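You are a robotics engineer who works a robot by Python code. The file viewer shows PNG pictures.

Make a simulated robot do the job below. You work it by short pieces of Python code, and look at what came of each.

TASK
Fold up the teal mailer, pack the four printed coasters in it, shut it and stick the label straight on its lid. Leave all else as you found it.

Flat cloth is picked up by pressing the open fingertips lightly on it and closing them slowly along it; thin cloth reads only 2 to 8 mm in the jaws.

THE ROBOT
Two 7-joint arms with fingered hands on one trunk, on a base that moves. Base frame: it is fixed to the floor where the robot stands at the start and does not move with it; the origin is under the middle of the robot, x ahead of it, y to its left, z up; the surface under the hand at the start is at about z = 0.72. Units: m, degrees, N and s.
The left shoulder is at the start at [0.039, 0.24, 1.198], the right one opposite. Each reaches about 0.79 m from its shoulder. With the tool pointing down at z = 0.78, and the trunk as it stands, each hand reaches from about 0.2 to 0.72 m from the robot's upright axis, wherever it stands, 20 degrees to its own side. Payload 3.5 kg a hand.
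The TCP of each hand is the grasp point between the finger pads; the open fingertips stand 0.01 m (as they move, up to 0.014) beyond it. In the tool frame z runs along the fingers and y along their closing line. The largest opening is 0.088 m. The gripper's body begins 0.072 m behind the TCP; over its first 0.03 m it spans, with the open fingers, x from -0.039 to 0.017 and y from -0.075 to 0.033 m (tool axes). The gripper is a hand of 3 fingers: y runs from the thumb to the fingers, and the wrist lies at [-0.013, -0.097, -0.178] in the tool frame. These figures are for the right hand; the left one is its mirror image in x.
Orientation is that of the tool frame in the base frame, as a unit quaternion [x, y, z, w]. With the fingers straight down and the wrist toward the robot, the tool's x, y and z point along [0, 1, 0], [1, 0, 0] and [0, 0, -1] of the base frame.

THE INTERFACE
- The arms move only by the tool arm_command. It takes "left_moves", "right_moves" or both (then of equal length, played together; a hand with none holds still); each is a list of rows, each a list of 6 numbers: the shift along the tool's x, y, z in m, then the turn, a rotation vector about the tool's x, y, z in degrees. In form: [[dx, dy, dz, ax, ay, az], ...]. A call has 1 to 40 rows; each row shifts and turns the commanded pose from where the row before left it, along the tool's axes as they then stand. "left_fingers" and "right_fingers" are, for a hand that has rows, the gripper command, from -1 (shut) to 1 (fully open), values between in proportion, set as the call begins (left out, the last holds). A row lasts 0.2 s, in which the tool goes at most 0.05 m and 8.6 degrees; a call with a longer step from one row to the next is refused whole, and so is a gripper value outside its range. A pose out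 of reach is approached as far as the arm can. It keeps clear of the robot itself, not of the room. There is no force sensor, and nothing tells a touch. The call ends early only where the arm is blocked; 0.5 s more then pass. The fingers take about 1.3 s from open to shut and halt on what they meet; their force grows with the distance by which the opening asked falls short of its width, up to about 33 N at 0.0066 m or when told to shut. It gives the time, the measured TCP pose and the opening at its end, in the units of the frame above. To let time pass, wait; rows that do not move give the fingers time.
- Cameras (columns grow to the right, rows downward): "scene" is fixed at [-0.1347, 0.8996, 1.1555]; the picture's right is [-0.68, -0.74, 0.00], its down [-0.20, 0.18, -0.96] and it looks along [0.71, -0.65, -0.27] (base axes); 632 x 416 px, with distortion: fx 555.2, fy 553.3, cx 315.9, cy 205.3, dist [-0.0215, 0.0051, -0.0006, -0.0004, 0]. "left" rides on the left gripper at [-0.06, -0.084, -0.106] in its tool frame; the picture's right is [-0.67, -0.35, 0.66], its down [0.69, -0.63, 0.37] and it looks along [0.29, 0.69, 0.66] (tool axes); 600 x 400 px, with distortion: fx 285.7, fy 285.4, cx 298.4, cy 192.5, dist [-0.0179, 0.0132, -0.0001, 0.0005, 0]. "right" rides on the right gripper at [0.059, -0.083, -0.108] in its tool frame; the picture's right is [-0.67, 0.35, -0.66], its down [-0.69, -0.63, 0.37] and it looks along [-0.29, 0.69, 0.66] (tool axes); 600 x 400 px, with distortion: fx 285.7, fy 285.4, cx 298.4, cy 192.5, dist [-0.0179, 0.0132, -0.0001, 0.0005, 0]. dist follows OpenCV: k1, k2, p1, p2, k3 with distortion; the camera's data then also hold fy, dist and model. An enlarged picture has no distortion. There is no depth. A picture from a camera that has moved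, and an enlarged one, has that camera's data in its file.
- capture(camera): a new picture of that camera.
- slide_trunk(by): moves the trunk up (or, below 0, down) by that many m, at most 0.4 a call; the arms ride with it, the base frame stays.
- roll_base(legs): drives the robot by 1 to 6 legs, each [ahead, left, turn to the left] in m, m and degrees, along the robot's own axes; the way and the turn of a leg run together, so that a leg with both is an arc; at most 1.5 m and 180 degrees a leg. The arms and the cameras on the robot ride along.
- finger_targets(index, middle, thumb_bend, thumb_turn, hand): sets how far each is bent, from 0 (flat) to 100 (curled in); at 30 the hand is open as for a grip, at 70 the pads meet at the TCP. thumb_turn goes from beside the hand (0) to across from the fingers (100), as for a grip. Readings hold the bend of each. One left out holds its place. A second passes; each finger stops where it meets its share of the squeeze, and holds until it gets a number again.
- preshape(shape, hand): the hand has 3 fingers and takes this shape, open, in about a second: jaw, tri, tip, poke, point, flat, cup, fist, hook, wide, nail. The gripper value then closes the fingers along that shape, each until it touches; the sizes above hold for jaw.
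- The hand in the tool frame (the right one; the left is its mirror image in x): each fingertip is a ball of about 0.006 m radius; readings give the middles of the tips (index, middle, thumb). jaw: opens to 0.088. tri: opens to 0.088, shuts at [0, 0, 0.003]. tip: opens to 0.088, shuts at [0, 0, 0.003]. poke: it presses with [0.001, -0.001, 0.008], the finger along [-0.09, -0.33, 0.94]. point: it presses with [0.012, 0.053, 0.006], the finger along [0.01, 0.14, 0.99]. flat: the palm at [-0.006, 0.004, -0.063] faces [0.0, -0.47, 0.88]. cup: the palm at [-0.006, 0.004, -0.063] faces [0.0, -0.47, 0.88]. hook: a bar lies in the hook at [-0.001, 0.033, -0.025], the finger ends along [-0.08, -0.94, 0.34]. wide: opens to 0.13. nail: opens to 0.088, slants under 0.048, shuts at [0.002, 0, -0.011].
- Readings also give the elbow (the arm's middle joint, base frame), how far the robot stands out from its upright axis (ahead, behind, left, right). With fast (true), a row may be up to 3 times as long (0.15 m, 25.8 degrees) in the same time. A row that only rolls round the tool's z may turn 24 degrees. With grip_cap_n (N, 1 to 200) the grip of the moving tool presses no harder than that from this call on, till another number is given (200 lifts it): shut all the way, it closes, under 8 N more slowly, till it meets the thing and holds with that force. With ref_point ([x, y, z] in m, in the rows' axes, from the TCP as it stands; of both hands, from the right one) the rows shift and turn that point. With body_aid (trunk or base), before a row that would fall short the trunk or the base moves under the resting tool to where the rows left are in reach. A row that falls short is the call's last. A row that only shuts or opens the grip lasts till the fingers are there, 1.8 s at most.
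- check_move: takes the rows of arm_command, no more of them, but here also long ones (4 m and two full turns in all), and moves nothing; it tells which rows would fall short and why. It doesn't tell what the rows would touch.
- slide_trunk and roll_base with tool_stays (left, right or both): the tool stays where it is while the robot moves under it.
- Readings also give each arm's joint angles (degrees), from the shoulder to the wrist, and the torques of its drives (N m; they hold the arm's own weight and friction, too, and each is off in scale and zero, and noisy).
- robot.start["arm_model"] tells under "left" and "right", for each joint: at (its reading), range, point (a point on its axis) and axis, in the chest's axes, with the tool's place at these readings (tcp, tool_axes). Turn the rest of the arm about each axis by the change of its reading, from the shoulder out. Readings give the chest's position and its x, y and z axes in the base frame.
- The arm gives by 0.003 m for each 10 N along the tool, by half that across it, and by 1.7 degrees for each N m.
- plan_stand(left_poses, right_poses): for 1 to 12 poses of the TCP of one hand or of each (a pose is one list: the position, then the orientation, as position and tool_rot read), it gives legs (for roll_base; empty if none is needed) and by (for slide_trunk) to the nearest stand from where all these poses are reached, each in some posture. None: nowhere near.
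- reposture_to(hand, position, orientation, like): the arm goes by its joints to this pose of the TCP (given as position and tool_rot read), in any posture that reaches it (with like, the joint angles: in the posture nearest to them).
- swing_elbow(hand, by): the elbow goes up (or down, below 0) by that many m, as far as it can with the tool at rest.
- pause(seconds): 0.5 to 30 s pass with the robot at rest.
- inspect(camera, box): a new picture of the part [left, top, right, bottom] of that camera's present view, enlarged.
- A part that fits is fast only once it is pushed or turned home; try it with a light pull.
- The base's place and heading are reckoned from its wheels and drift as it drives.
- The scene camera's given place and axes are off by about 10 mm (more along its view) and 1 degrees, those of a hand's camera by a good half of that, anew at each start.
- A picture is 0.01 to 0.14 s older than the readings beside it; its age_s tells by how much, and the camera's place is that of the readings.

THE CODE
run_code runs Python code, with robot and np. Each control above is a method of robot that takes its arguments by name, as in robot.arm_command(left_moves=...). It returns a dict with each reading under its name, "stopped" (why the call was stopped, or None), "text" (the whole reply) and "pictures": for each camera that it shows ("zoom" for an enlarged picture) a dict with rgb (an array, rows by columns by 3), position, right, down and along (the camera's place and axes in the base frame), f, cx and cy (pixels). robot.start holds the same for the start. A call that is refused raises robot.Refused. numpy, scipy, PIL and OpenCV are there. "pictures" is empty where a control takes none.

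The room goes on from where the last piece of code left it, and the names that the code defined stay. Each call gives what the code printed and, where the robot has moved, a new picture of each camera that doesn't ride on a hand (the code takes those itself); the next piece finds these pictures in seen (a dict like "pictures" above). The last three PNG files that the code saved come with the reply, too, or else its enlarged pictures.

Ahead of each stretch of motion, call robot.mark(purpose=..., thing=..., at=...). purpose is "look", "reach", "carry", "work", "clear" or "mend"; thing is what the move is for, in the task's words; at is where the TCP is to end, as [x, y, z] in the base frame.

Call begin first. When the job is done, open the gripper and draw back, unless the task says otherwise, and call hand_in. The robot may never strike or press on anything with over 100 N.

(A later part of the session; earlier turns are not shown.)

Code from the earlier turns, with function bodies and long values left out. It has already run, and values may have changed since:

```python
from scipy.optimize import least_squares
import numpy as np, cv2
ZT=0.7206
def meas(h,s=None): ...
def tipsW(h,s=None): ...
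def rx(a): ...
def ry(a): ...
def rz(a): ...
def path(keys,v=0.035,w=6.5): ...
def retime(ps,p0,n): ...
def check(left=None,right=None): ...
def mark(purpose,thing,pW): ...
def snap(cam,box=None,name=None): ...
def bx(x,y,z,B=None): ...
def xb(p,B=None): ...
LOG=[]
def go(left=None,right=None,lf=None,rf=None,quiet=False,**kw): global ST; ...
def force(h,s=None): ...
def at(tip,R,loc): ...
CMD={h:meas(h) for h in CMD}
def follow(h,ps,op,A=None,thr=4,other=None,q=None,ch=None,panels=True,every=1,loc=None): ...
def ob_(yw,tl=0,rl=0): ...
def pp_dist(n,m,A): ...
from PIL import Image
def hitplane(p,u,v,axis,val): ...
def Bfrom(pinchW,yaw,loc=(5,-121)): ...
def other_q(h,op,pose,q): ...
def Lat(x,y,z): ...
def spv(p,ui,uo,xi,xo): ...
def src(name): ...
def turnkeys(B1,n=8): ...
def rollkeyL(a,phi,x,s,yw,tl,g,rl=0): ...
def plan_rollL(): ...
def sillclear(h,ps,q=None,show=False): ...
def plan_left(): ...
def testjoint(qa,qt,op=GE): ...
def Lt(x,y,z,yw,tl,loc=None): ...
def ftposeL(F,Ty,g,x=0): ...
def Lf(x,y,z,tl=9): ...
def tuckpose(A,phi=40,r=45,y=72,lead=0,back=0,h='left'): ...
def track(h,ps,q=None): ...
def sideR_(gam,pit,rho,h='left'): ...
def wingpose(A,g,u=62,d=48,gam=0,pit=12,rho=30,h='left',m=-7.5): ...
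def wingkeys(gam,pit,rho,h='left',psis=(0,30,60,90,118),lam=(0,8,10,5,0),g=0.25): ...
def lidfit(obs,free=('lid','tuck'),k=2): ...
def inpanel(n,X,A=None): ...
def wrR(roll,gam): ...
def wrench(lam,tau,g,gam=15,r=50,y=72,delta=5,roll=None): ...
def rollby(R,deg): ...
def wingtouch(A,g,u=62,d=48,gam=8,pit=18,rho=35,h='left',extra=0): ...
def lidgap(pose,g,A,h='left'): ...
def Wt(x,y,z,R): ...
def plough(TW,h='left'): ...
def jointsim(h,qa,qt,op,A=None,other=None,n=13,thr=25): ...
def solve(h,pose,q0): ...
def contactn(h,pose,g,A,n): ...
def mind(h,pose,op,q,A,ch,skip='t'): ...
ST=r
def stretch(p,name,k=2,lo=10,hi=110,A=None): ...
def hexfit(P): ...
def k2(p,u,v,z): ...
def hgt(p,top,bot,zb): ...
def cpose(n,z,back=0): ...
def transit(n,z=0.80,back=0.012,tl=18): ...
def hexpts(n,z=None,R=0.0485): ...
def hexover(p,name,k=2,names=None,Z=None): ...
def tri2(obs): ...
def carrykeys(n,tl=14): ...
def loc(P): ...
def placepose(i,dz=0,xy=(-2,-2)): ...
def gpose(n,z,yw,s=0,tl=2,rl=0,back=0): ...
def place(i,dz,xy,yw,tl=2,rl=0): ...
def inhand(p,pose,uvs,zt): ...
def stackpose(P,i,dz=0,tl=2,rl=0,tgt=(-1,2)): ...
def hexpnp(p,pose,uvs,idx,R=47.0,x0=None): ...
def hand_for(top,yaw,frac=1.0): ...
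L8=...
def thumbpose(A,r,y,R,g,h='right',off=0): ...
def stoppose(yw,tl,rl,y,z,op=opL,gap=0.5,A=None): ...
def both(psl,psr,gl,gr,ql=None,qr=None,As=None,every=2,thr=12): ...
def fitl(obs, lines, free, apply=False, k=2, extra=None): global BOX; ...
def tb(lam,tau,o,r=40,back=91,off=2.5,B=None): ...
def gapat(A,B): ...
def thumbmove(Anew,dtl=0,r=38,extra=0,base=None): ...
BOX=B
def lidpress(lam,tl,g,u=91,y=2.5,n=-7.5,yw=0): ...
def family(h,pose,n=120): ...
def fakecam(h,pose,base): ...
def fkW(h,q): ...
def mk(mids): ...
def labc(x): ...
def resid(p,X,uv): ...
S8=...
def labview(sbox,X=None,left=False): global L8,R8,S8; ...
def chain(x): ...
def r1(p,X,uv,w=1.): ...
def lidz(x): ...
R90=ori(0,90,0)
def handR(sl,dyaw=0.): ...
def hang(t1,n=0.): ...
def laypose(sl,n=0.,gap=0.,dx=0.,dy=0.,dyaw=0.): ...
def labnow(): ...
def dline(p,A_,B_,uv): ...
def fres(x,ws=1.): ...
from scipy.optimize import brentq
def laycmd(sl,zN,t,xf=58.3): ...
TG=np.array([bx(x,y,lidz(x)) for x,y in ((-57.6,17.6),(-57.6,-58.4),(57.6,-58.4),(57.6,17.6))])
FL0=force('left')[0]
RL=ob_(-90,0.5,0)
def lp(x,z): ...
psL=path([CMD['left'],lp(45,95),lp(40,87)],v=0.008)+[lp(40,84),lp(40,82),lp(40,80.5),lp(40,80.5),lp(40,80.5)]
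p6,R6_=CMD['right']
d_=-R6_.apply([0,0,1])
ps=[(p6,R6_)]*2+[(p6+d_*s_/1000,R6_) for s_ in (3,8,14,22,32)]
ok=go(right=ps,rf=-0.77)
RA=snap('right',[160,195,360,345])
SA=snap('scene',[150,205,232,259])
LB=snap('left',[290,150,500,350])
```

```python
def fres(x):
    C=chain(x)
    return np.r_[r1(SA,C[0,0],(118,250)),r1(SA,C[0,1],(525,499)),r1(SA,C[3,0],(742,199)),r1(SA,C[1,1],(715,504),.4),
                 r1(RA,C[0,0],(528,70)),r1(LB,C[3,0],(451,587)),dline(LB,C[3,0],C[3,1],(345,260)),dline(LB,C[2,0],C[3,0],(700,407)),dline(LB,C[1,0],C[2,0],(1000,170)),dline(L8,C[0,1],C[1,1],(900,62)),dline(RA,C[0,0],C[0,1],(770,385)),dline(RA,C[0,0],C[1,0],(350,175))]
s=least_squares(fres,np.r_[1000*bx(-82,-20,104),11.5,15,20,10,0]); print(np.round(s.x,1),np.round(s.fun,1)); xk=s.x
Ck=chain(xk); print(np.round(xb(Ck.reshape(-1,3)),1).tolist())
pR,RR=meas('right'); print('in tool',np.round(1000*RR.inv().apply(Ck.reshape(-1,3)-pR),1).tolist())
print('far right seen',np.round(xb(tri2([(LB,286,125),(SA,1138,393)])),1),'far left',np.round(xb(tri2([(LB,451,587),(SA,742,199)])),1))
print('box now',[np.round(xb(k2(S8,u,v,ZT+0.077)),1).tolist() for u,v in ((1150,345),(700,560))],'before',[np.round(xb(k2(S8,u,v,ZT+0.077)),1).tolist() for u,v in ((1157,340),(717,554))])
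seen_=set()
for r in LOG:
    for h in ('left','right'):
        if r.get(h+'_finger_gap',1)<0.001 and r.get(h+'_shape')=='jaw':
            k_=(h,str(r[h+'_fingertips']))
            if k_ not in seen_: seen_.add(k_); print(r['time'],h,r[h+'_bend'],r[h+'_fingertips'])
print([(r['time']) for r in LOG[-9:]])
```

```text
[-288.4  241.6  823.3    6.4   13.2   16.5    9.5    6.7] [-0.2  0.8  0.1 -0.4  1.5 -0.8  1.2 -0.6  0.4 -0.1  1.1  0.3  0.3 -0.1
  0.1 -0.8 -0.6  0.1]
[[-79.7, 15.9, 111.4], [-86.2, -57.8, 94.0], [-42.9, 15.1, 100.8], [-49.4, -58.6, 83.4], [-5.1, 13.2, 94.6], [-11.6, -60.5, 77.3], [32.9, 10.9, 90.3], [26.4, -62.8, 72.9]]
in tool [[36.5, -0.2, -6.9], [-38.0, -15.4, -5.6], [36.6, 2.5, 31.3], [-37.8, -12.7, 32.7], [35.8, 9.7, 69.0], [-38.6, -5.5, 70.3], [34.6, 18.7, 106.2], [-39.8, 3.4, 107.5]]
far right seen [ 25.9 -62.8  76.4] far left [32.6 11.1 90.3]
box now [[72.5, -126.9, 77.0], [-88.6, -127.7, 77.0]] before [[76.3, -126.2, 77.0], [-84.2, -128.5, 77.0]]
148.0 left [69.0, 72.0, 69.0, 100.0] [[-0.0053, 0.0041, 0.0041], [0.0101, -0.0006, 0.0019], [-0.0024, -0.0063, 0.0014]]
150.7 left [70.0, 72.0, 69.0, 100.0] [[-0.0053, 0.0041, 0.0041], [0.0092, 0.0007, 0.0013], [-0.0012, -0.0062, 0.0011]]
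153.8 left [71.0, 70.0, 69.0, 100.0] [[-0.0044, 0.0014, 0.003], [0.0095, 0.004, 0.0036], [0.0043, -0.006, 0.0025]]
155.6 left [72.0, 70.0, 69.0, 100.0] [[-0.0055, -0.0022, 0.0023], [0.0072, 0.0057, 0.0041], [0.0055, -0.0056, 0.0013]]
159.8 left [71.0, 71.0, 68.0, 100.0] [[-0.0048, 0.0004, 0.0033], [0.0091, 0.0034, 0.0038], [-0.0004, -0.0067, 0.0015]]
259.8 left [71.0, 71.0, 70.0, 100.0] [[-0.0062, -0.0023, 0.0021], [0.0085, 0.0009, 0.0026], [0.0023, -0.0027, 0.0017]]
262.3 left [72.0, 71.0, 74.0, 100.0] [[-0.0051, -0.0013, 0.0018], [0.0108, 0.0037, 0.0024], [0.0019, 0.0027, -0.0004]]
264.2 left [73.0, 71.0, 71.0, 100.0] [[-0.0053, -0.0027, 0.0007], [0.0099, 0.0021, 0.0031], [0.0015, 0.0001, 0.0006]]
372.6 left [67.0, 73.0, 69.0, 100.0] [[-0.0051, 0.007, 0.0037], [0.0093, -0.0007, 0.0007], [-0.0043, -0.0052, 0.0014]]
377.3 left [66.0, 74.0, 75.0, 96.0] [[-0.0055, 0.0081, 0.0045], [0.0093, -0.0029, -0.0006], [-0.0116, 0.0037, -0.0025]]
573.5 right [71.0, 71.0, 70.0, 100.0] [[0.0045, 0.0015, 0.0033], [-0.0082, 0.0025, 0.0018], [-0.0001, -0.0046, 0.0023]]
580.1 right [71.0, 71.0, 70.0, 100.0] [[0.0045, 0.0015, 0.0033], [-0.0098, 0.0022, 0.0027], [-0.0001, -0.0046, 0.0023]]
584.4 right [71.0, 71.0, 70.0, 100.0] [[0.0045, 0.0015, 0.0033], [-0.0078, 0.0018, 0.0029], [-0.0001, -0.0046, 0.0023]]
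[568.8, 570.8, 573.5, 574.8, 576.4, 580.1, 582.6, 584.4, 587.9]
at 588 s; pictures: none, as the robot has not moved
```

```python
p7,R7_=CMD['right']; d_=R7_.apply([0,0,1])
ps=[(p7+d_*s_/1000,R7_) for s_ in (2,4,4,4,4)]
mark('mend','label',ps[-1][0]); t0=ST['time']
ok=go(right=ps,rf=-1); print(ok,ST['time']-t0,ST['right_fingertips'],force('left')[0],np.round(xb(tipsW('right')),1))
labview([135,190,275,283],TG,left=True)
```

```text
left W [-0.1682  0.2654  0.8055] err mm [-0.1 -1.8  4.4] rot [-0.2  0.2 -0.1] gap 0.0426 bend [51.0, 51.0, 51.0, 100.0] q [ 67  31 -52  80  98 -72  -9] elbow [-0.37  0.58  0.98]
right W [-0.2762  0.2449  0.827 ] err mm [1.8 2.3 0.4] rot [ 0.1  0.  -0.2] gap 0.0019 bend [72.0, 71.0, 67.0, 100.0] q [ -6  -1 -36 108  41  29 -68] elbow [-0.71  0.05  0.8 ]
True 1.6000000000000227 [[0.0051, 0.001, 0.0016], [-0.0078, 0.0032, 0.0008], [0.001, -0.0041, -0.0001]] [-2.7  1.   4.9] [[-68.4 -15.2 107. ]
 [-68.8 -28.1 108.9]
 [-71.9 -19.  102.6]]
at 589 s; pictures: scene, o1.png, o2.png, o3.png
```

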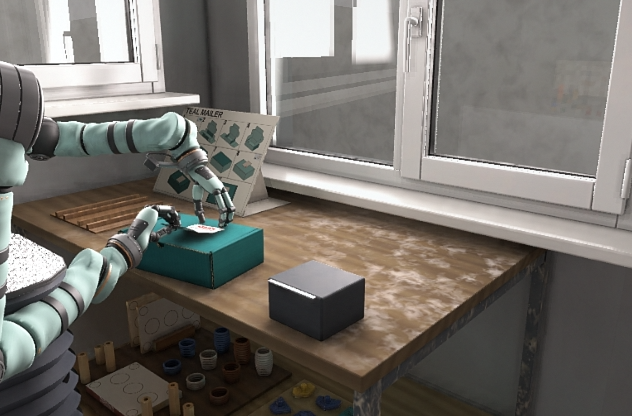

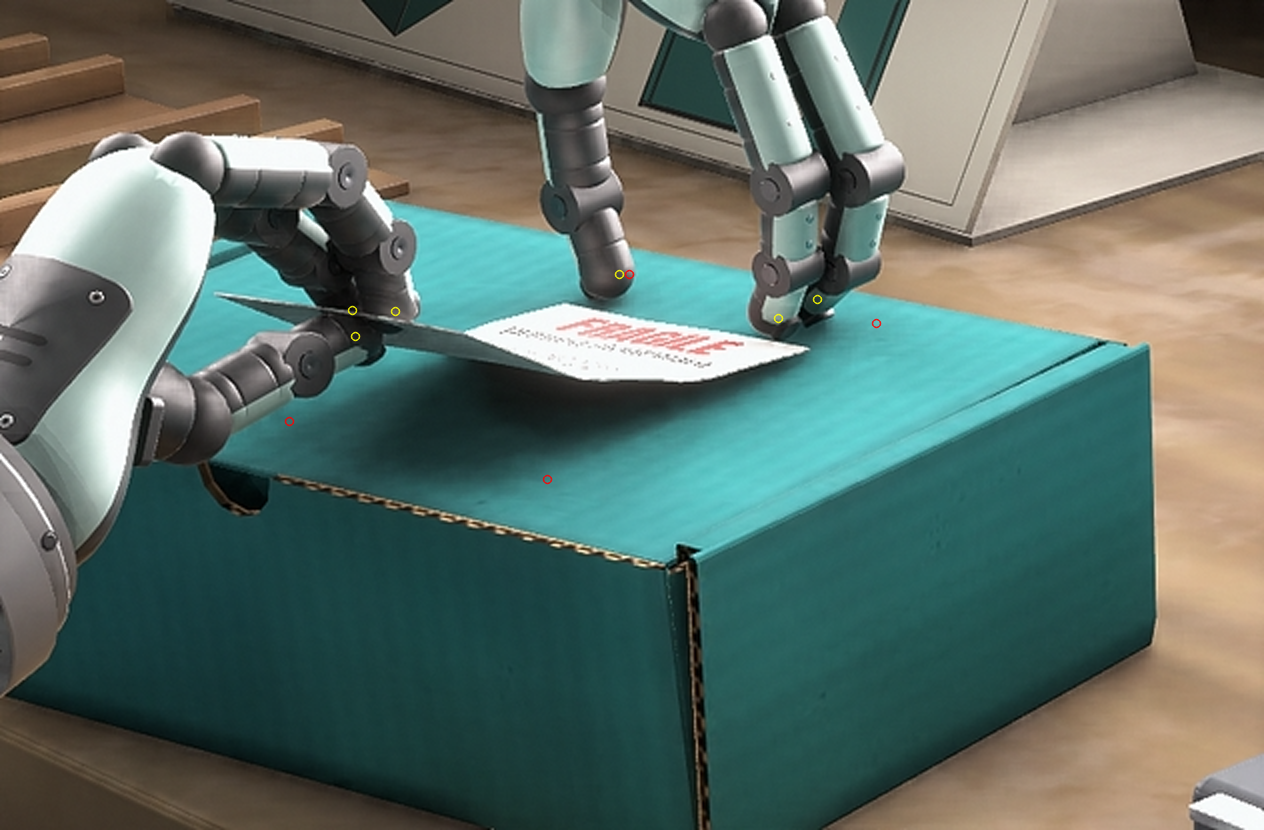

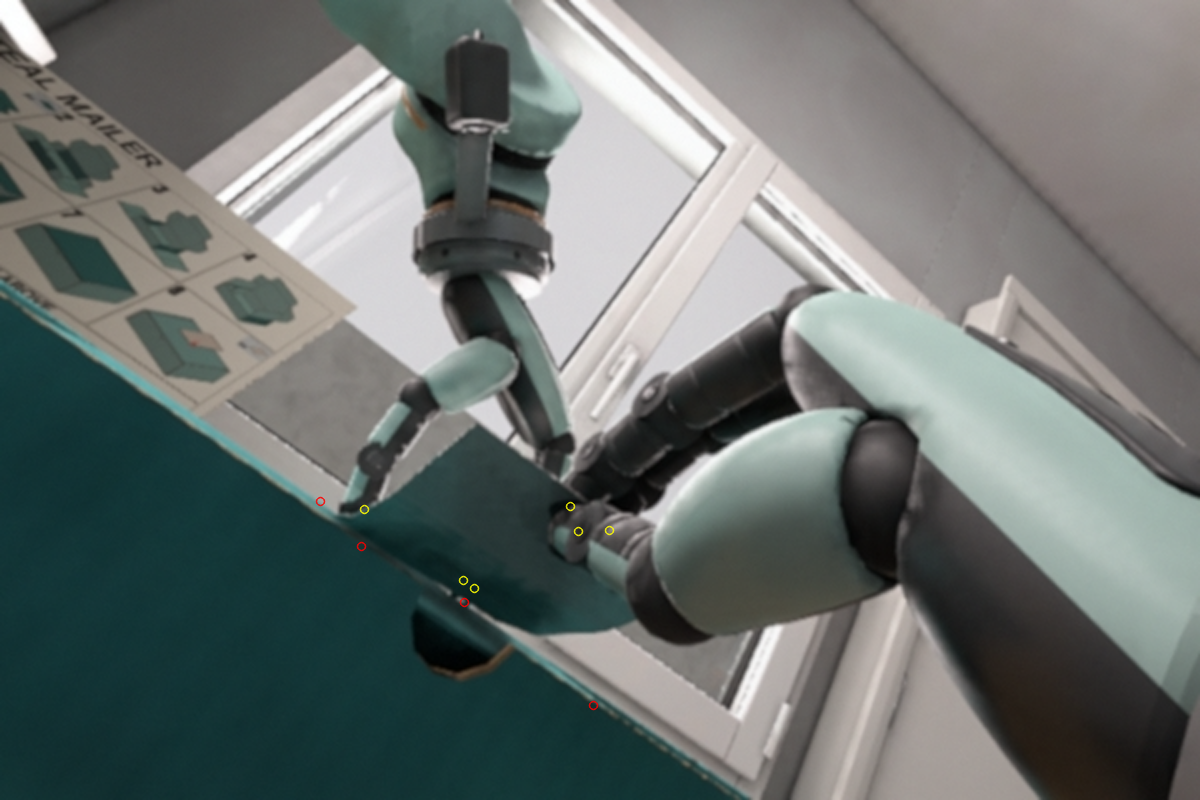

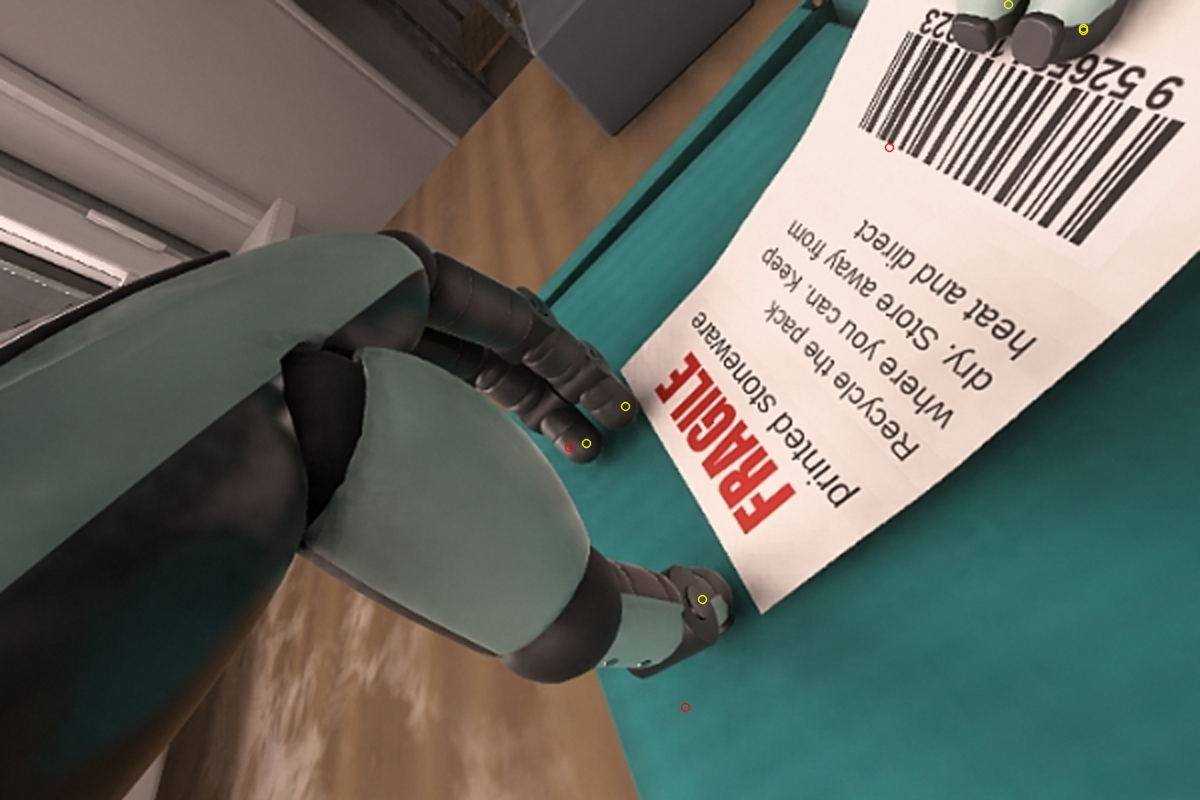

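```python
import time,io,contextlib
t_=time.time()
with contextlib.redirect_stdout(io.StringIO()): follow('right',[CMD['right']]*5,-0.77,thr=8)
print('follow time',time.time()-t_)
RA=snap('right',[160,195,360,345]); SA=snap('scene',[150,205,270,284]); LB=snap('left',[265,0,600,400])
for p,n in ((RA,'o1.png'),(SA,'o2.png'),(LB,'o3.png')): Image.fromarray(cv2.resize(p['rgb'],None,fx=2,fy=2,interpolation=cv2.INTER_CUBIC)).save(n)
print('far corners',[np.round(xb(k2(L8,u,v,ZT+0.0755)),1).tolist() for u,v in ((621,371),(762,613))])
print('back edge',[np.round(xb(k2(L8,u,v,ZT+0.0758)),1).tolist() for u,v in ((598,676),(638,800))])
print('right edge',[np.round(xb(k2(L8,u,v,ZT+z/1000)),1).tolist() for u,v,z in ((553,305,75.5),(826,25,71.8))])
```

```text
follow time 0.31822633743286133
far corners [[31.3, -65.9, 75.5], [32.8, 12.0, 75.5]]
back edge [[75.2, 1.4, 75.8], [76.1, 26.6, 75.8]]
right edge [[40.0, -114.9, 75.5], [-81.8, -114.0, 71.8]]
at 589 s; pictures: o1.png, o2.png, o3.png
```

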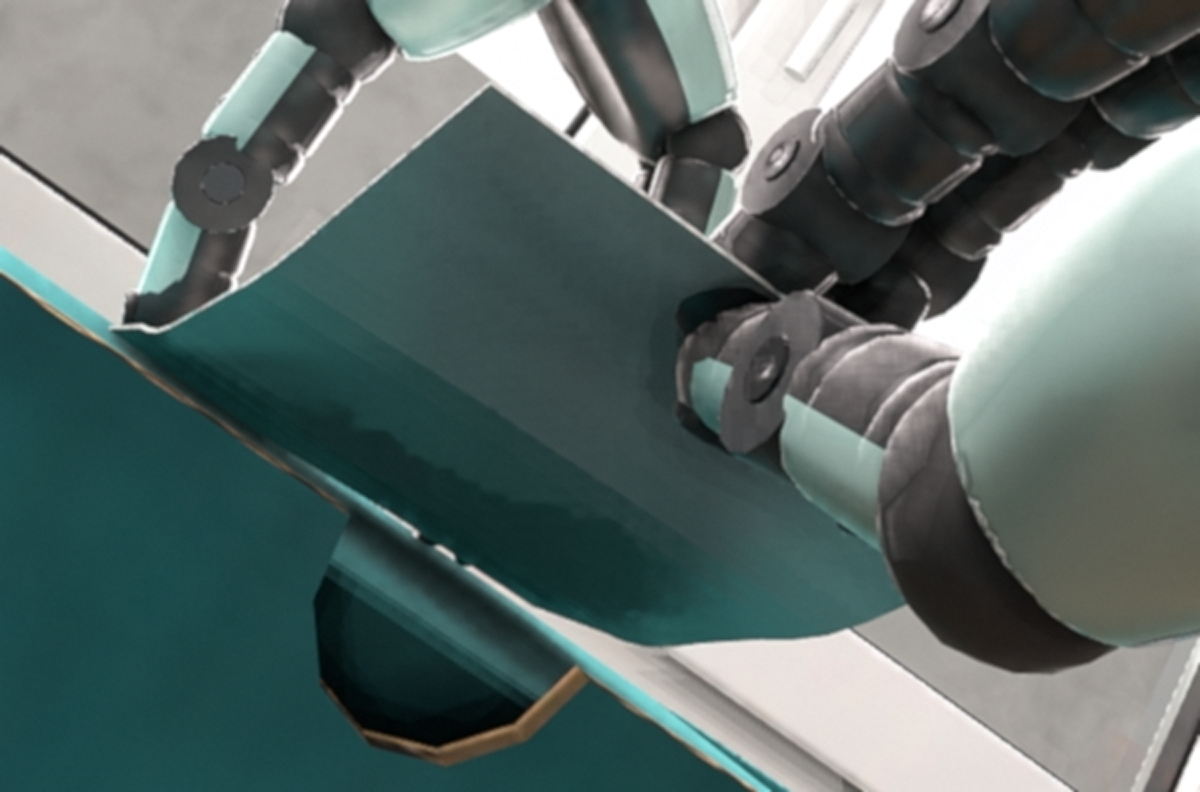

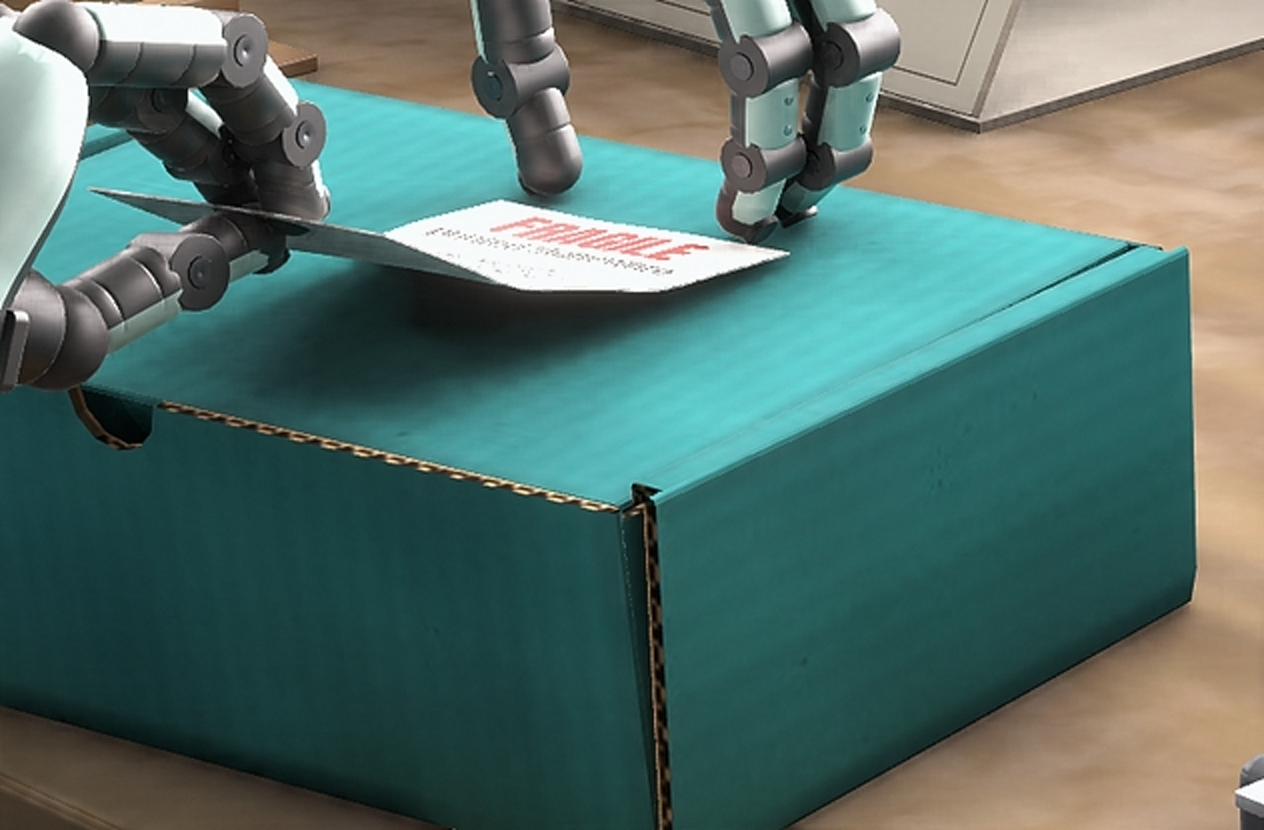

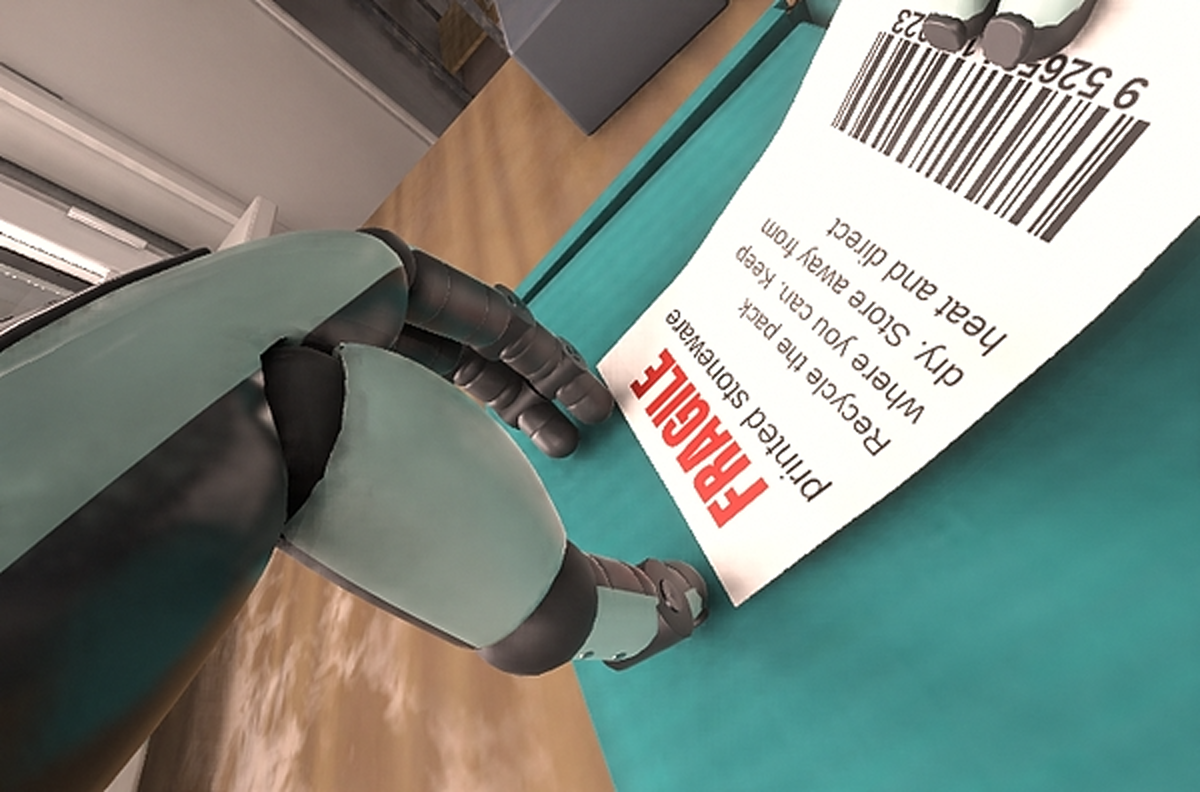

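```python
def fres(x):
    C=chain(x)
    return np.r_[r1(SA,C[0,0],(89,188)),r1(SA,C[0,1],(383,233)),r1(SA,C[1,1],(518,289),.5),r1(SA,C[2,1],(668,291),.5),r1(SA,C[3,1],(790,254)),r1(SA,C[3,0],(501,199)),
                 r1(RA,C[0,0],(489,86)),dline(RA,C[0,0],C[0,1],(770,290)),dline(RA,C[0,0],C[1,0],(360,195)),r1(LB,C[3,1],(597,367)),r1(LB,C[3,0],(736,606)),dline(LB,C[1,0],C[2,0],(1000,400)),dline(LB,C[0,1],C[1,1],(830,0))]
s=least_squares(fres,np.r_[1000*bx(-80,-20,110),9,-3,25,15,0]); print(np.round(s.x,1),np.round(s.fun,1)); xk=s.x
Ck=chain(xk); print(np.round(xb(Ck.reshape(-1,3)),1).tolist())
pR,RR=meas('right'); CT2=RR.inv().apply(Ck.reshape(-1,3)-pR); print('in tool',np.round(1000*CT2,1).tolist())
print('scene: lid back edge',[np.round(xb(k2(SA,u,v,ZT+0.0758)),1).tolist() for u,v in ((1128,241),(860,189),(330,86))])
print('scene: wall top',[np.round(xb(k2(SA,u,v,ZT+0.077)),1).tolist() for u,v in ((1187,249),(660,501))])
zt=RR.apply([0,0,1]); print('hand yaw',np.degrees(np.arctan2(zt[1],zt[0])),'slope',-np.degrees(np.arcsin(zt[2])))
```

```text
[-282.8  243.2  830.2   10.1   -3.1   24.7   24.1    1.2] [ 0.2  0.1  1.1  0.3  1.3 -2.1 -0.3  0.4  1.3 -1.6  1.6  0.9  1.9 -0.6
 -1.2  0.2 -0.3 -0.6  1.6  0.3 -0.5 -3.3]
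[[-76.3, 17.4, 107.5], [-78.1, -58.5, 111.6], [-41.4, 15.7, 91.5], [-43.3, -60.2, 95.6], [-6.5, 14.0, 75.9], [-8.3, -61.9, 80.0], [31.8, 13.0, 75.1], [30.0, -62.9, 79.2]]
in tool [[37.3, -2.7, -6.7], [-38.4, 4.0, -8.2], [36.3, -5.7, 31.5], [-39.4, 1.0, 30.0], [35.3, -8.4, 69.8], [-40.4, -1.7, 68.3], [35.7, 4.0, 106.1], [-40.0, 10.7, 104.5]]
scene: lid back edge [[73.5, -111.4, 75.8], [73.5, -44.2, 75.8], [73.7, 100.6, 75.8]]
scene: wall top [[72.3, -126.6, 77.0], [-88.2, -127.5, 77.0]]
hand yaw 10.168343464916973 slope 20.029054465966947
at 589 s; pictures: none, as the robot has not moved
```

```python
Pl0=xb(CMD['left'][0]); B_old=BOX.copy(); c_=bx(-3,0,0); BOX=np.array([c_[0],c_[1],BOX[2]-0.4])
locN=np.array([-0.5,0.6,-7.4])/1000; DYAW=0.0
def handR(sl,dyaw=0.): return rz(BOX[2]+DYAW+dyaw)*ry(sl)*rx(3.0)*R90
offR=np.array([0.002,0.0028,0.0005])
def Npose(N,sl,dyaw=0.): return at(bx(*N)-offR,handR(sl,dyaw),locN)
pc,Rc=CMD['right']; N0=xb(pc+Rc.apply(locN)+offR); print(np.round(N0,1),np.round(xb(CMD['left'][0]),1))
psR=[(pc+[-0.0005,0,0.001],Rc),(pc+[-0.0015,0,0.003],Rc)]
psR+=path([psR[-1],Npose((N0[0]+2,-21,126),11,-0.7),Npose((-60,-21.5,130),5,-0.5),Npose((-48,-22,128.5),4,-0.5)],v=0.007,w=3.5)
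pl_,Rl_=CMD['left']; RL=ob_(-90,0.5,0)
psL=[(pl_+[0,0,0.004],Rl_),(pl_+[0.001,0,0.009],Rl_)]
psL+=retime(path([psL[-1],(bx(53,-20,99),RL),(bx(68,-20,116),RL)],v=0.008),psL[-1],len(psR)-4); psL+=[psL[-1]]*2
print(len(psL),len(psR)); r=check(left=psL,right=psR)
if 'every row' in r['text']:
    mark('mend','label',psR[-1][0]); ok=go(left=psL,right=psR); print(ok,ST['right_fingertips'])
    TG=np.array([bx(x,y,lidz(x)) for x,y in ((-57.6,17.6),(-57.6,-58.4),(57.6,-58.4),(57.6,17.6))])
    labview([135,190,275,283],TG,left=True)
```

```text
[-73.7 -20.6 109.6] [ 43.1 -19.5  80.5]
9 9
every row is in reach
left fingertips at the last pose, as now bent (base frame): [[0.821, 0.292, 0.835], [0.825, 0.279, 0.835], [0.874, 0.304, 0.835]]
right fingertips at the last pose, as now bent (base frame): [[0.818, 0.399, 0.85], [0.806, 0.396, 0.851], [0.813, 0.4, 0.844]]
left W [-0.1419  0.2707  0.8378] err mm [ 1.7 -0.8  1.2] rot [-0.2  0.4 -0.2] gap 0.0429 bend [51.0, 51.0, 51.0, 100.0] q [ 72  31 -50  74 104 -76 -11] elbow [-0.36  0.57  1.  ]
right W [-0.2497  0.2478  0.8487] err mm [2.3 1.5 1.2] rot [ 0.1  0.3 -0. ] gap 0.0011 bend [72.0, 71.0, 67.0, 100.0] q [  7   5 -39  96  27  52 -60] elbow [-0.65  0.02  0.79]
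True [[0.0051, 0.001, 0.0016], [-0.0103, 0.003, 0.0016], [0.001, -0.0041, -0.0001]]
at 592 s; pictures: scene, o1.png, o2.png, o3.png
```

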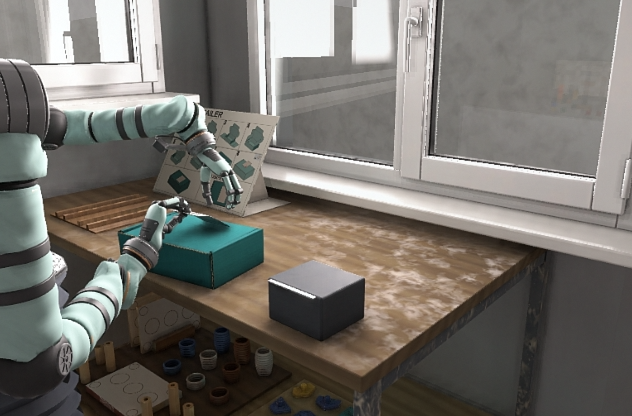

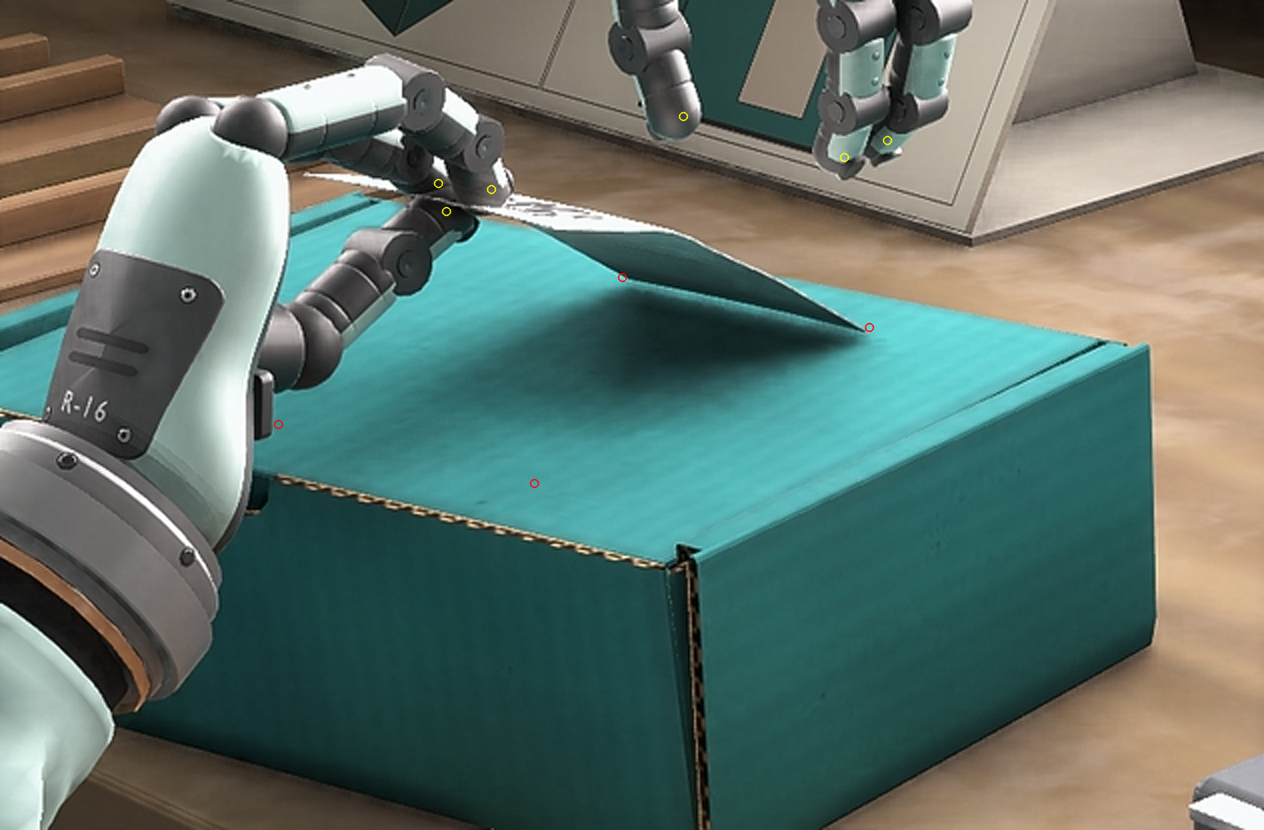

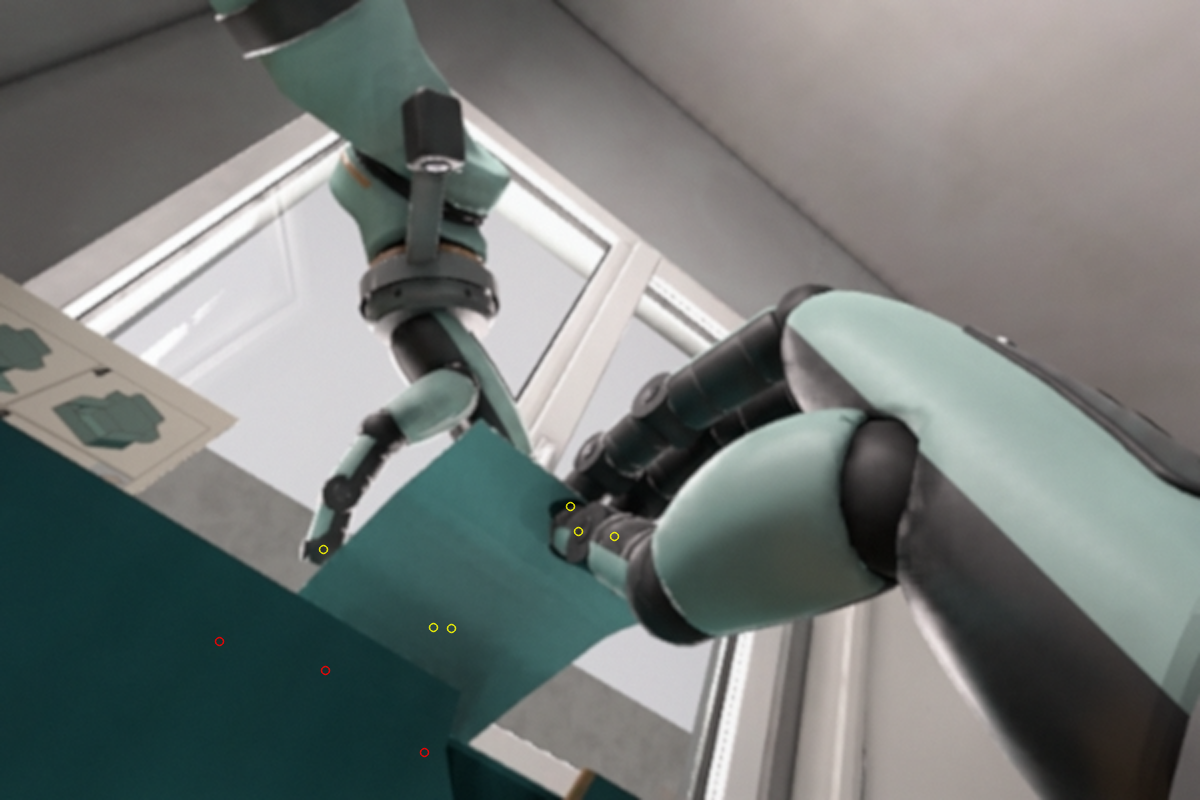

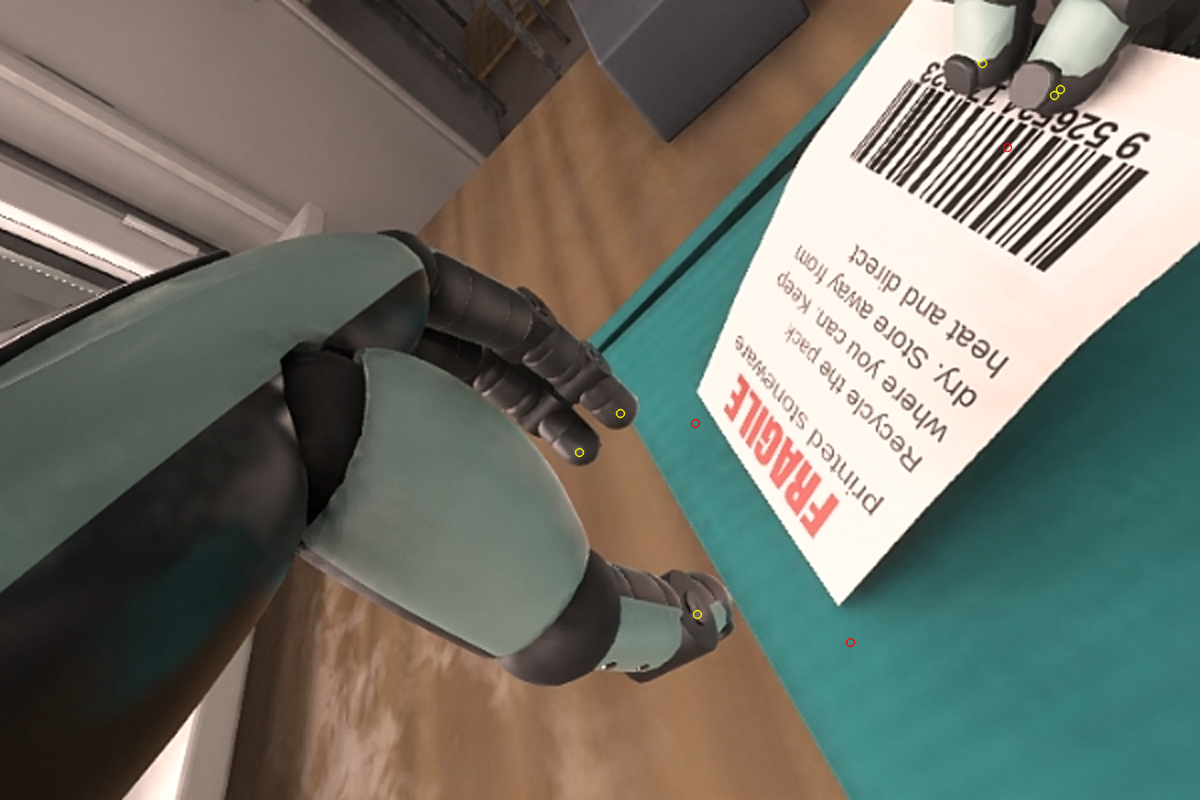

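```python
def fres(x,ws=1.):
    C=chain(x)
    return np.r_[r1(L8,C[3,1],(697,391)),r1(L8,C[3,0],(840,604)),r1(L8,C[1,1],(790,178),.4),dline(L8,C[0,1],C[1,1],(912,0)),dline(L8,C[1,0],C[2,0],(1060,365)),dline(L8,C[0,0],C[1,0],(1200,237)),dline(L8,C[0,0],C[0,1],(1200,56)),
                 r1(S8,C[3,1],(867,333),ws),r1(S8,C[3,0],(623,278),ws),r1(S8,C[0,0],(301,175),ws),r1(S8,C[1,1],(672,230),.4*ws)]
for ws in (1,0.3):
    s=least_squares(lambda x:fres(x,ws),np.r_[1000*bx(-48,-22,128),11,0,12,30,33]); print(np.round(s.x,1),np.round(s.fun,1)); print(np.round(xb(chain(s.x).reshape(-1,3)),1).tolist())
xk=s.x
print('back edge',[np.round(xb(k2(L8,u,v,ZT+0.0758)),1).tolist() for u,v in ((636,428),(700,537),(850,800))])
print('right edge',[np.round(xb(k2(L8,u,v,ZT+z/1000)),1).tolist() for u,v,z in ((598,351,75.8),(780,180,73.6))])
print('wall',[np.round(xb(k2(L8,u,v,ZT+0.077)),1).tolist() for u,v in ((592,338),(888,30))], BOX[2])
LB=snap('left',[280,150,520,400]); Image.fromarray(cv2.resize(LB['rgb'],None,fx=2,fy=2,interpolation=cv2.INTER_CUBIC)).save('o1.png')
```

```text
[-257.   244.8  849.5    9.7    0.2   15.7   20.6   45. ] [ 0.5  0.5  1.6 -0.1  1.1 -1.8 -0.4  0.3 -0.5  0.   0.8 -0.8  1.1 -0.4
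  1.2 -0.4  0.6  0.1]
[[-47.5, 13.5, 129.0], [-49.3, -62.4, 128.7], [-10.6, 12.7, 118.7], [-12.5, -63.3, 118.4], [25.3, 11.8, 105.2], [23.4, -64.1, 104.9], [52.4, 11.3, 78.1], [50.5, -64.7, 77.8]]
[-256.2  245.   850.3    9.4    0.7   18.1   16.6   46.8] [-0.1  0.4  0.5 -0.   1.2 -1.5  0.2  0.4 -0.2 -0.4  0.3 -0.5  0.4 -0.5
  0.5 -0.5  0.2  0.1]
[[-46.5, 13.6, 130.1], [-48.7, -62.4, 129.2], [-10.1, 12.6, 118.2], [-12.3, -63.3, 117.4], [26.7, 11.7, 107.3], [24.4, -64.3, 106.4], [52.9, 11.2, 79.3], [50.7, -64.7, 78.5]]
back edge [[76.0, -73.7, 75.8], [76.0, -26.4, 75.8], [76.9, 41.4, 75.8]]
right edge [[73.4, -117.0, 75.8], [-18.5, -113.9, 73.6]]
wall [[72.3, -123.9, 77.0], [-76.8, -124.8, 77.0]] 11.069523389758533
at 592 s; pictures: o1.png
```

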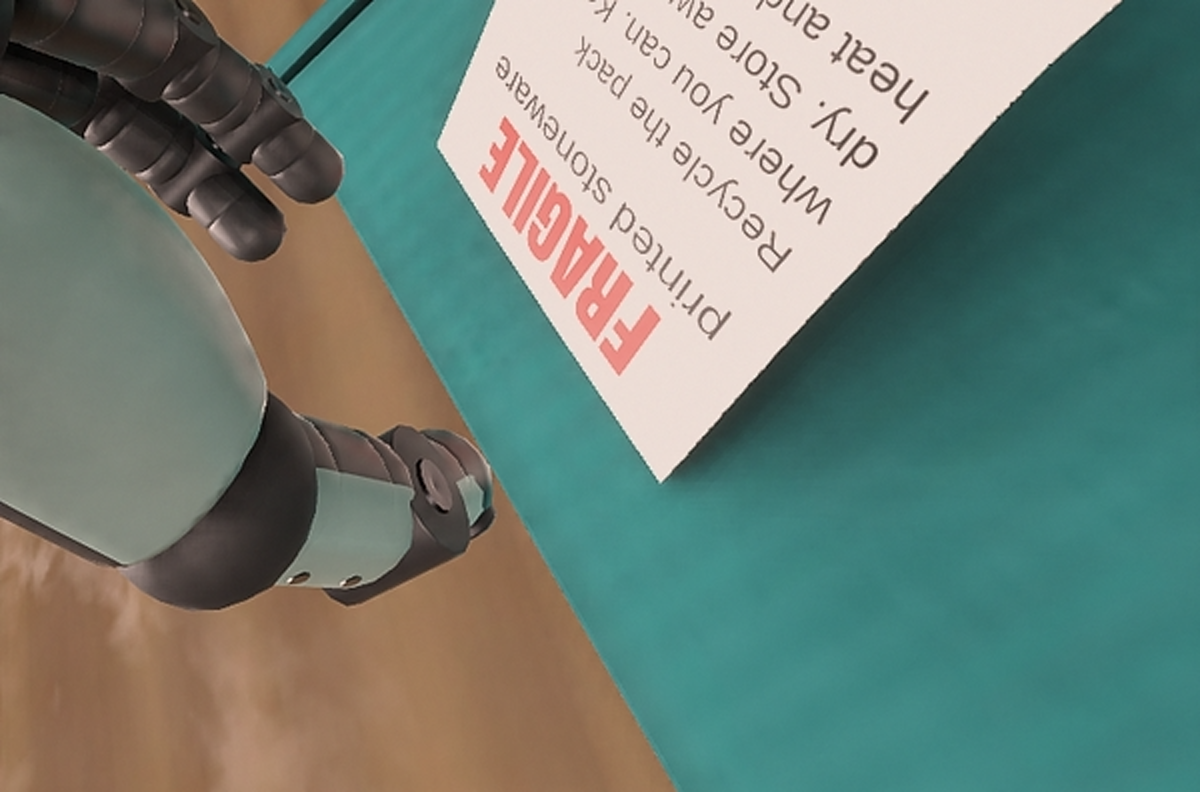

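```python
pc,Rc=CMD['right']; Ncmd=xb(pc+Rc.apply(locN)); Nseen=np.array([-47.9,-24.4,129.2]); print(np.round(Ncmd,1))
def laycmd(sl,zN,t,xf=57.6):
    t1=sl+9-5*t; drop=zN-lidz(57); ex,dz,th=hang(t1,0)
    if dz>drop: n=brentq(lambda n:hang(t1,n)[1]-drop,0,25); ex,dz,th=hang(t1,n)
    N=np.array([xf-ex,-21.8,zN]); print(sl,np.round(N,1),np.round(th,1),'gap',round(drop-dz,1))
    return at(bx(*(N+Ncmd-Nseen)),handR(sl,0.6),locN)
keysR=[CMD['right'],laycmd(4.5,127,0.05),laycmd(9,117.5,0.4),laycmd(14.5,110,0.7),laycmd(20,103.5,1.0)]
psR=path(keysR,v=0.0045,w=2.8); print(len(psR))
midL=(bx(56,-21,101),RL); psL=retime([midL],CMD['left'],len(psR))
r=check(left=psL,right=psR)
if 'every row' in r['text']:
    mark('carry','label',psR[-1][0]); ok=go(left=psL,right=psR); print(ok,ST['right_fingertips'],np.round(xb(tipsW('right')),1))
    labview([135,190,275,283],TG,left=True)
```

```text
[-50.5 -24.4 128. ]
4.5 [-45.5 -21.8 127. ] [13.2 28.5 33. ] gap 3.6
9 [-49.1 -21.8 117.5] [16.  23.9 24.7] gap -0.0
14.5 [-52.  -21.8 110. ] [20.  18.4 14.2] gap 0.0
20 [-52.8 -21.8 103.5] [24.  13.7  5.1] gap -0.0
8
every row is in reach
left fingertips at the last pose, as now bent (base frame): [[0.816, 0.303, 0.82], [0.821, 0.289, 0.82], [0.87, 0.315, 0.82]]
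right fingertips at the last pose, as now bent (base frame): [[0.819, 0.405, 0.821], [0.805, 0.4, 0.822], [0.813, 0.407, 0.816]]
left W [-0.1538  0.2672  0.8233] err mm [ 1.4 -1.   1.7] rot [-0.2  0.4 -0.2] gap 0.0429 bend [51.0, 51.0, 51.0, 100.0] q [ 70  31 -51  77 102 -74 -10] elbow [-0.36  0.58  0.99]
right W [-0.2542  0.249   0.8202] err mm [3.6 1.  0.4] rot [-0.1  0.3 -0. ] gap 0.0011 bend [72.0, 71.0, 67.0, 100.0] q [ -2  -1 -34 104  41  29 -65] elbow [-0.69  0.05  0.8 ]
True [[0.0051, 0.001, 0.0016], [-0.0103, 0.003, 0.0016], [0.001, -0.0041, -0.0001]] [[-43.  -15.8 100.2]
 [-42.5 -31.3 101.4]
 [-46.4 -19.6  95.8]]
at 594 s; pictures: scene, o1.png, o2.png, o3.png
```

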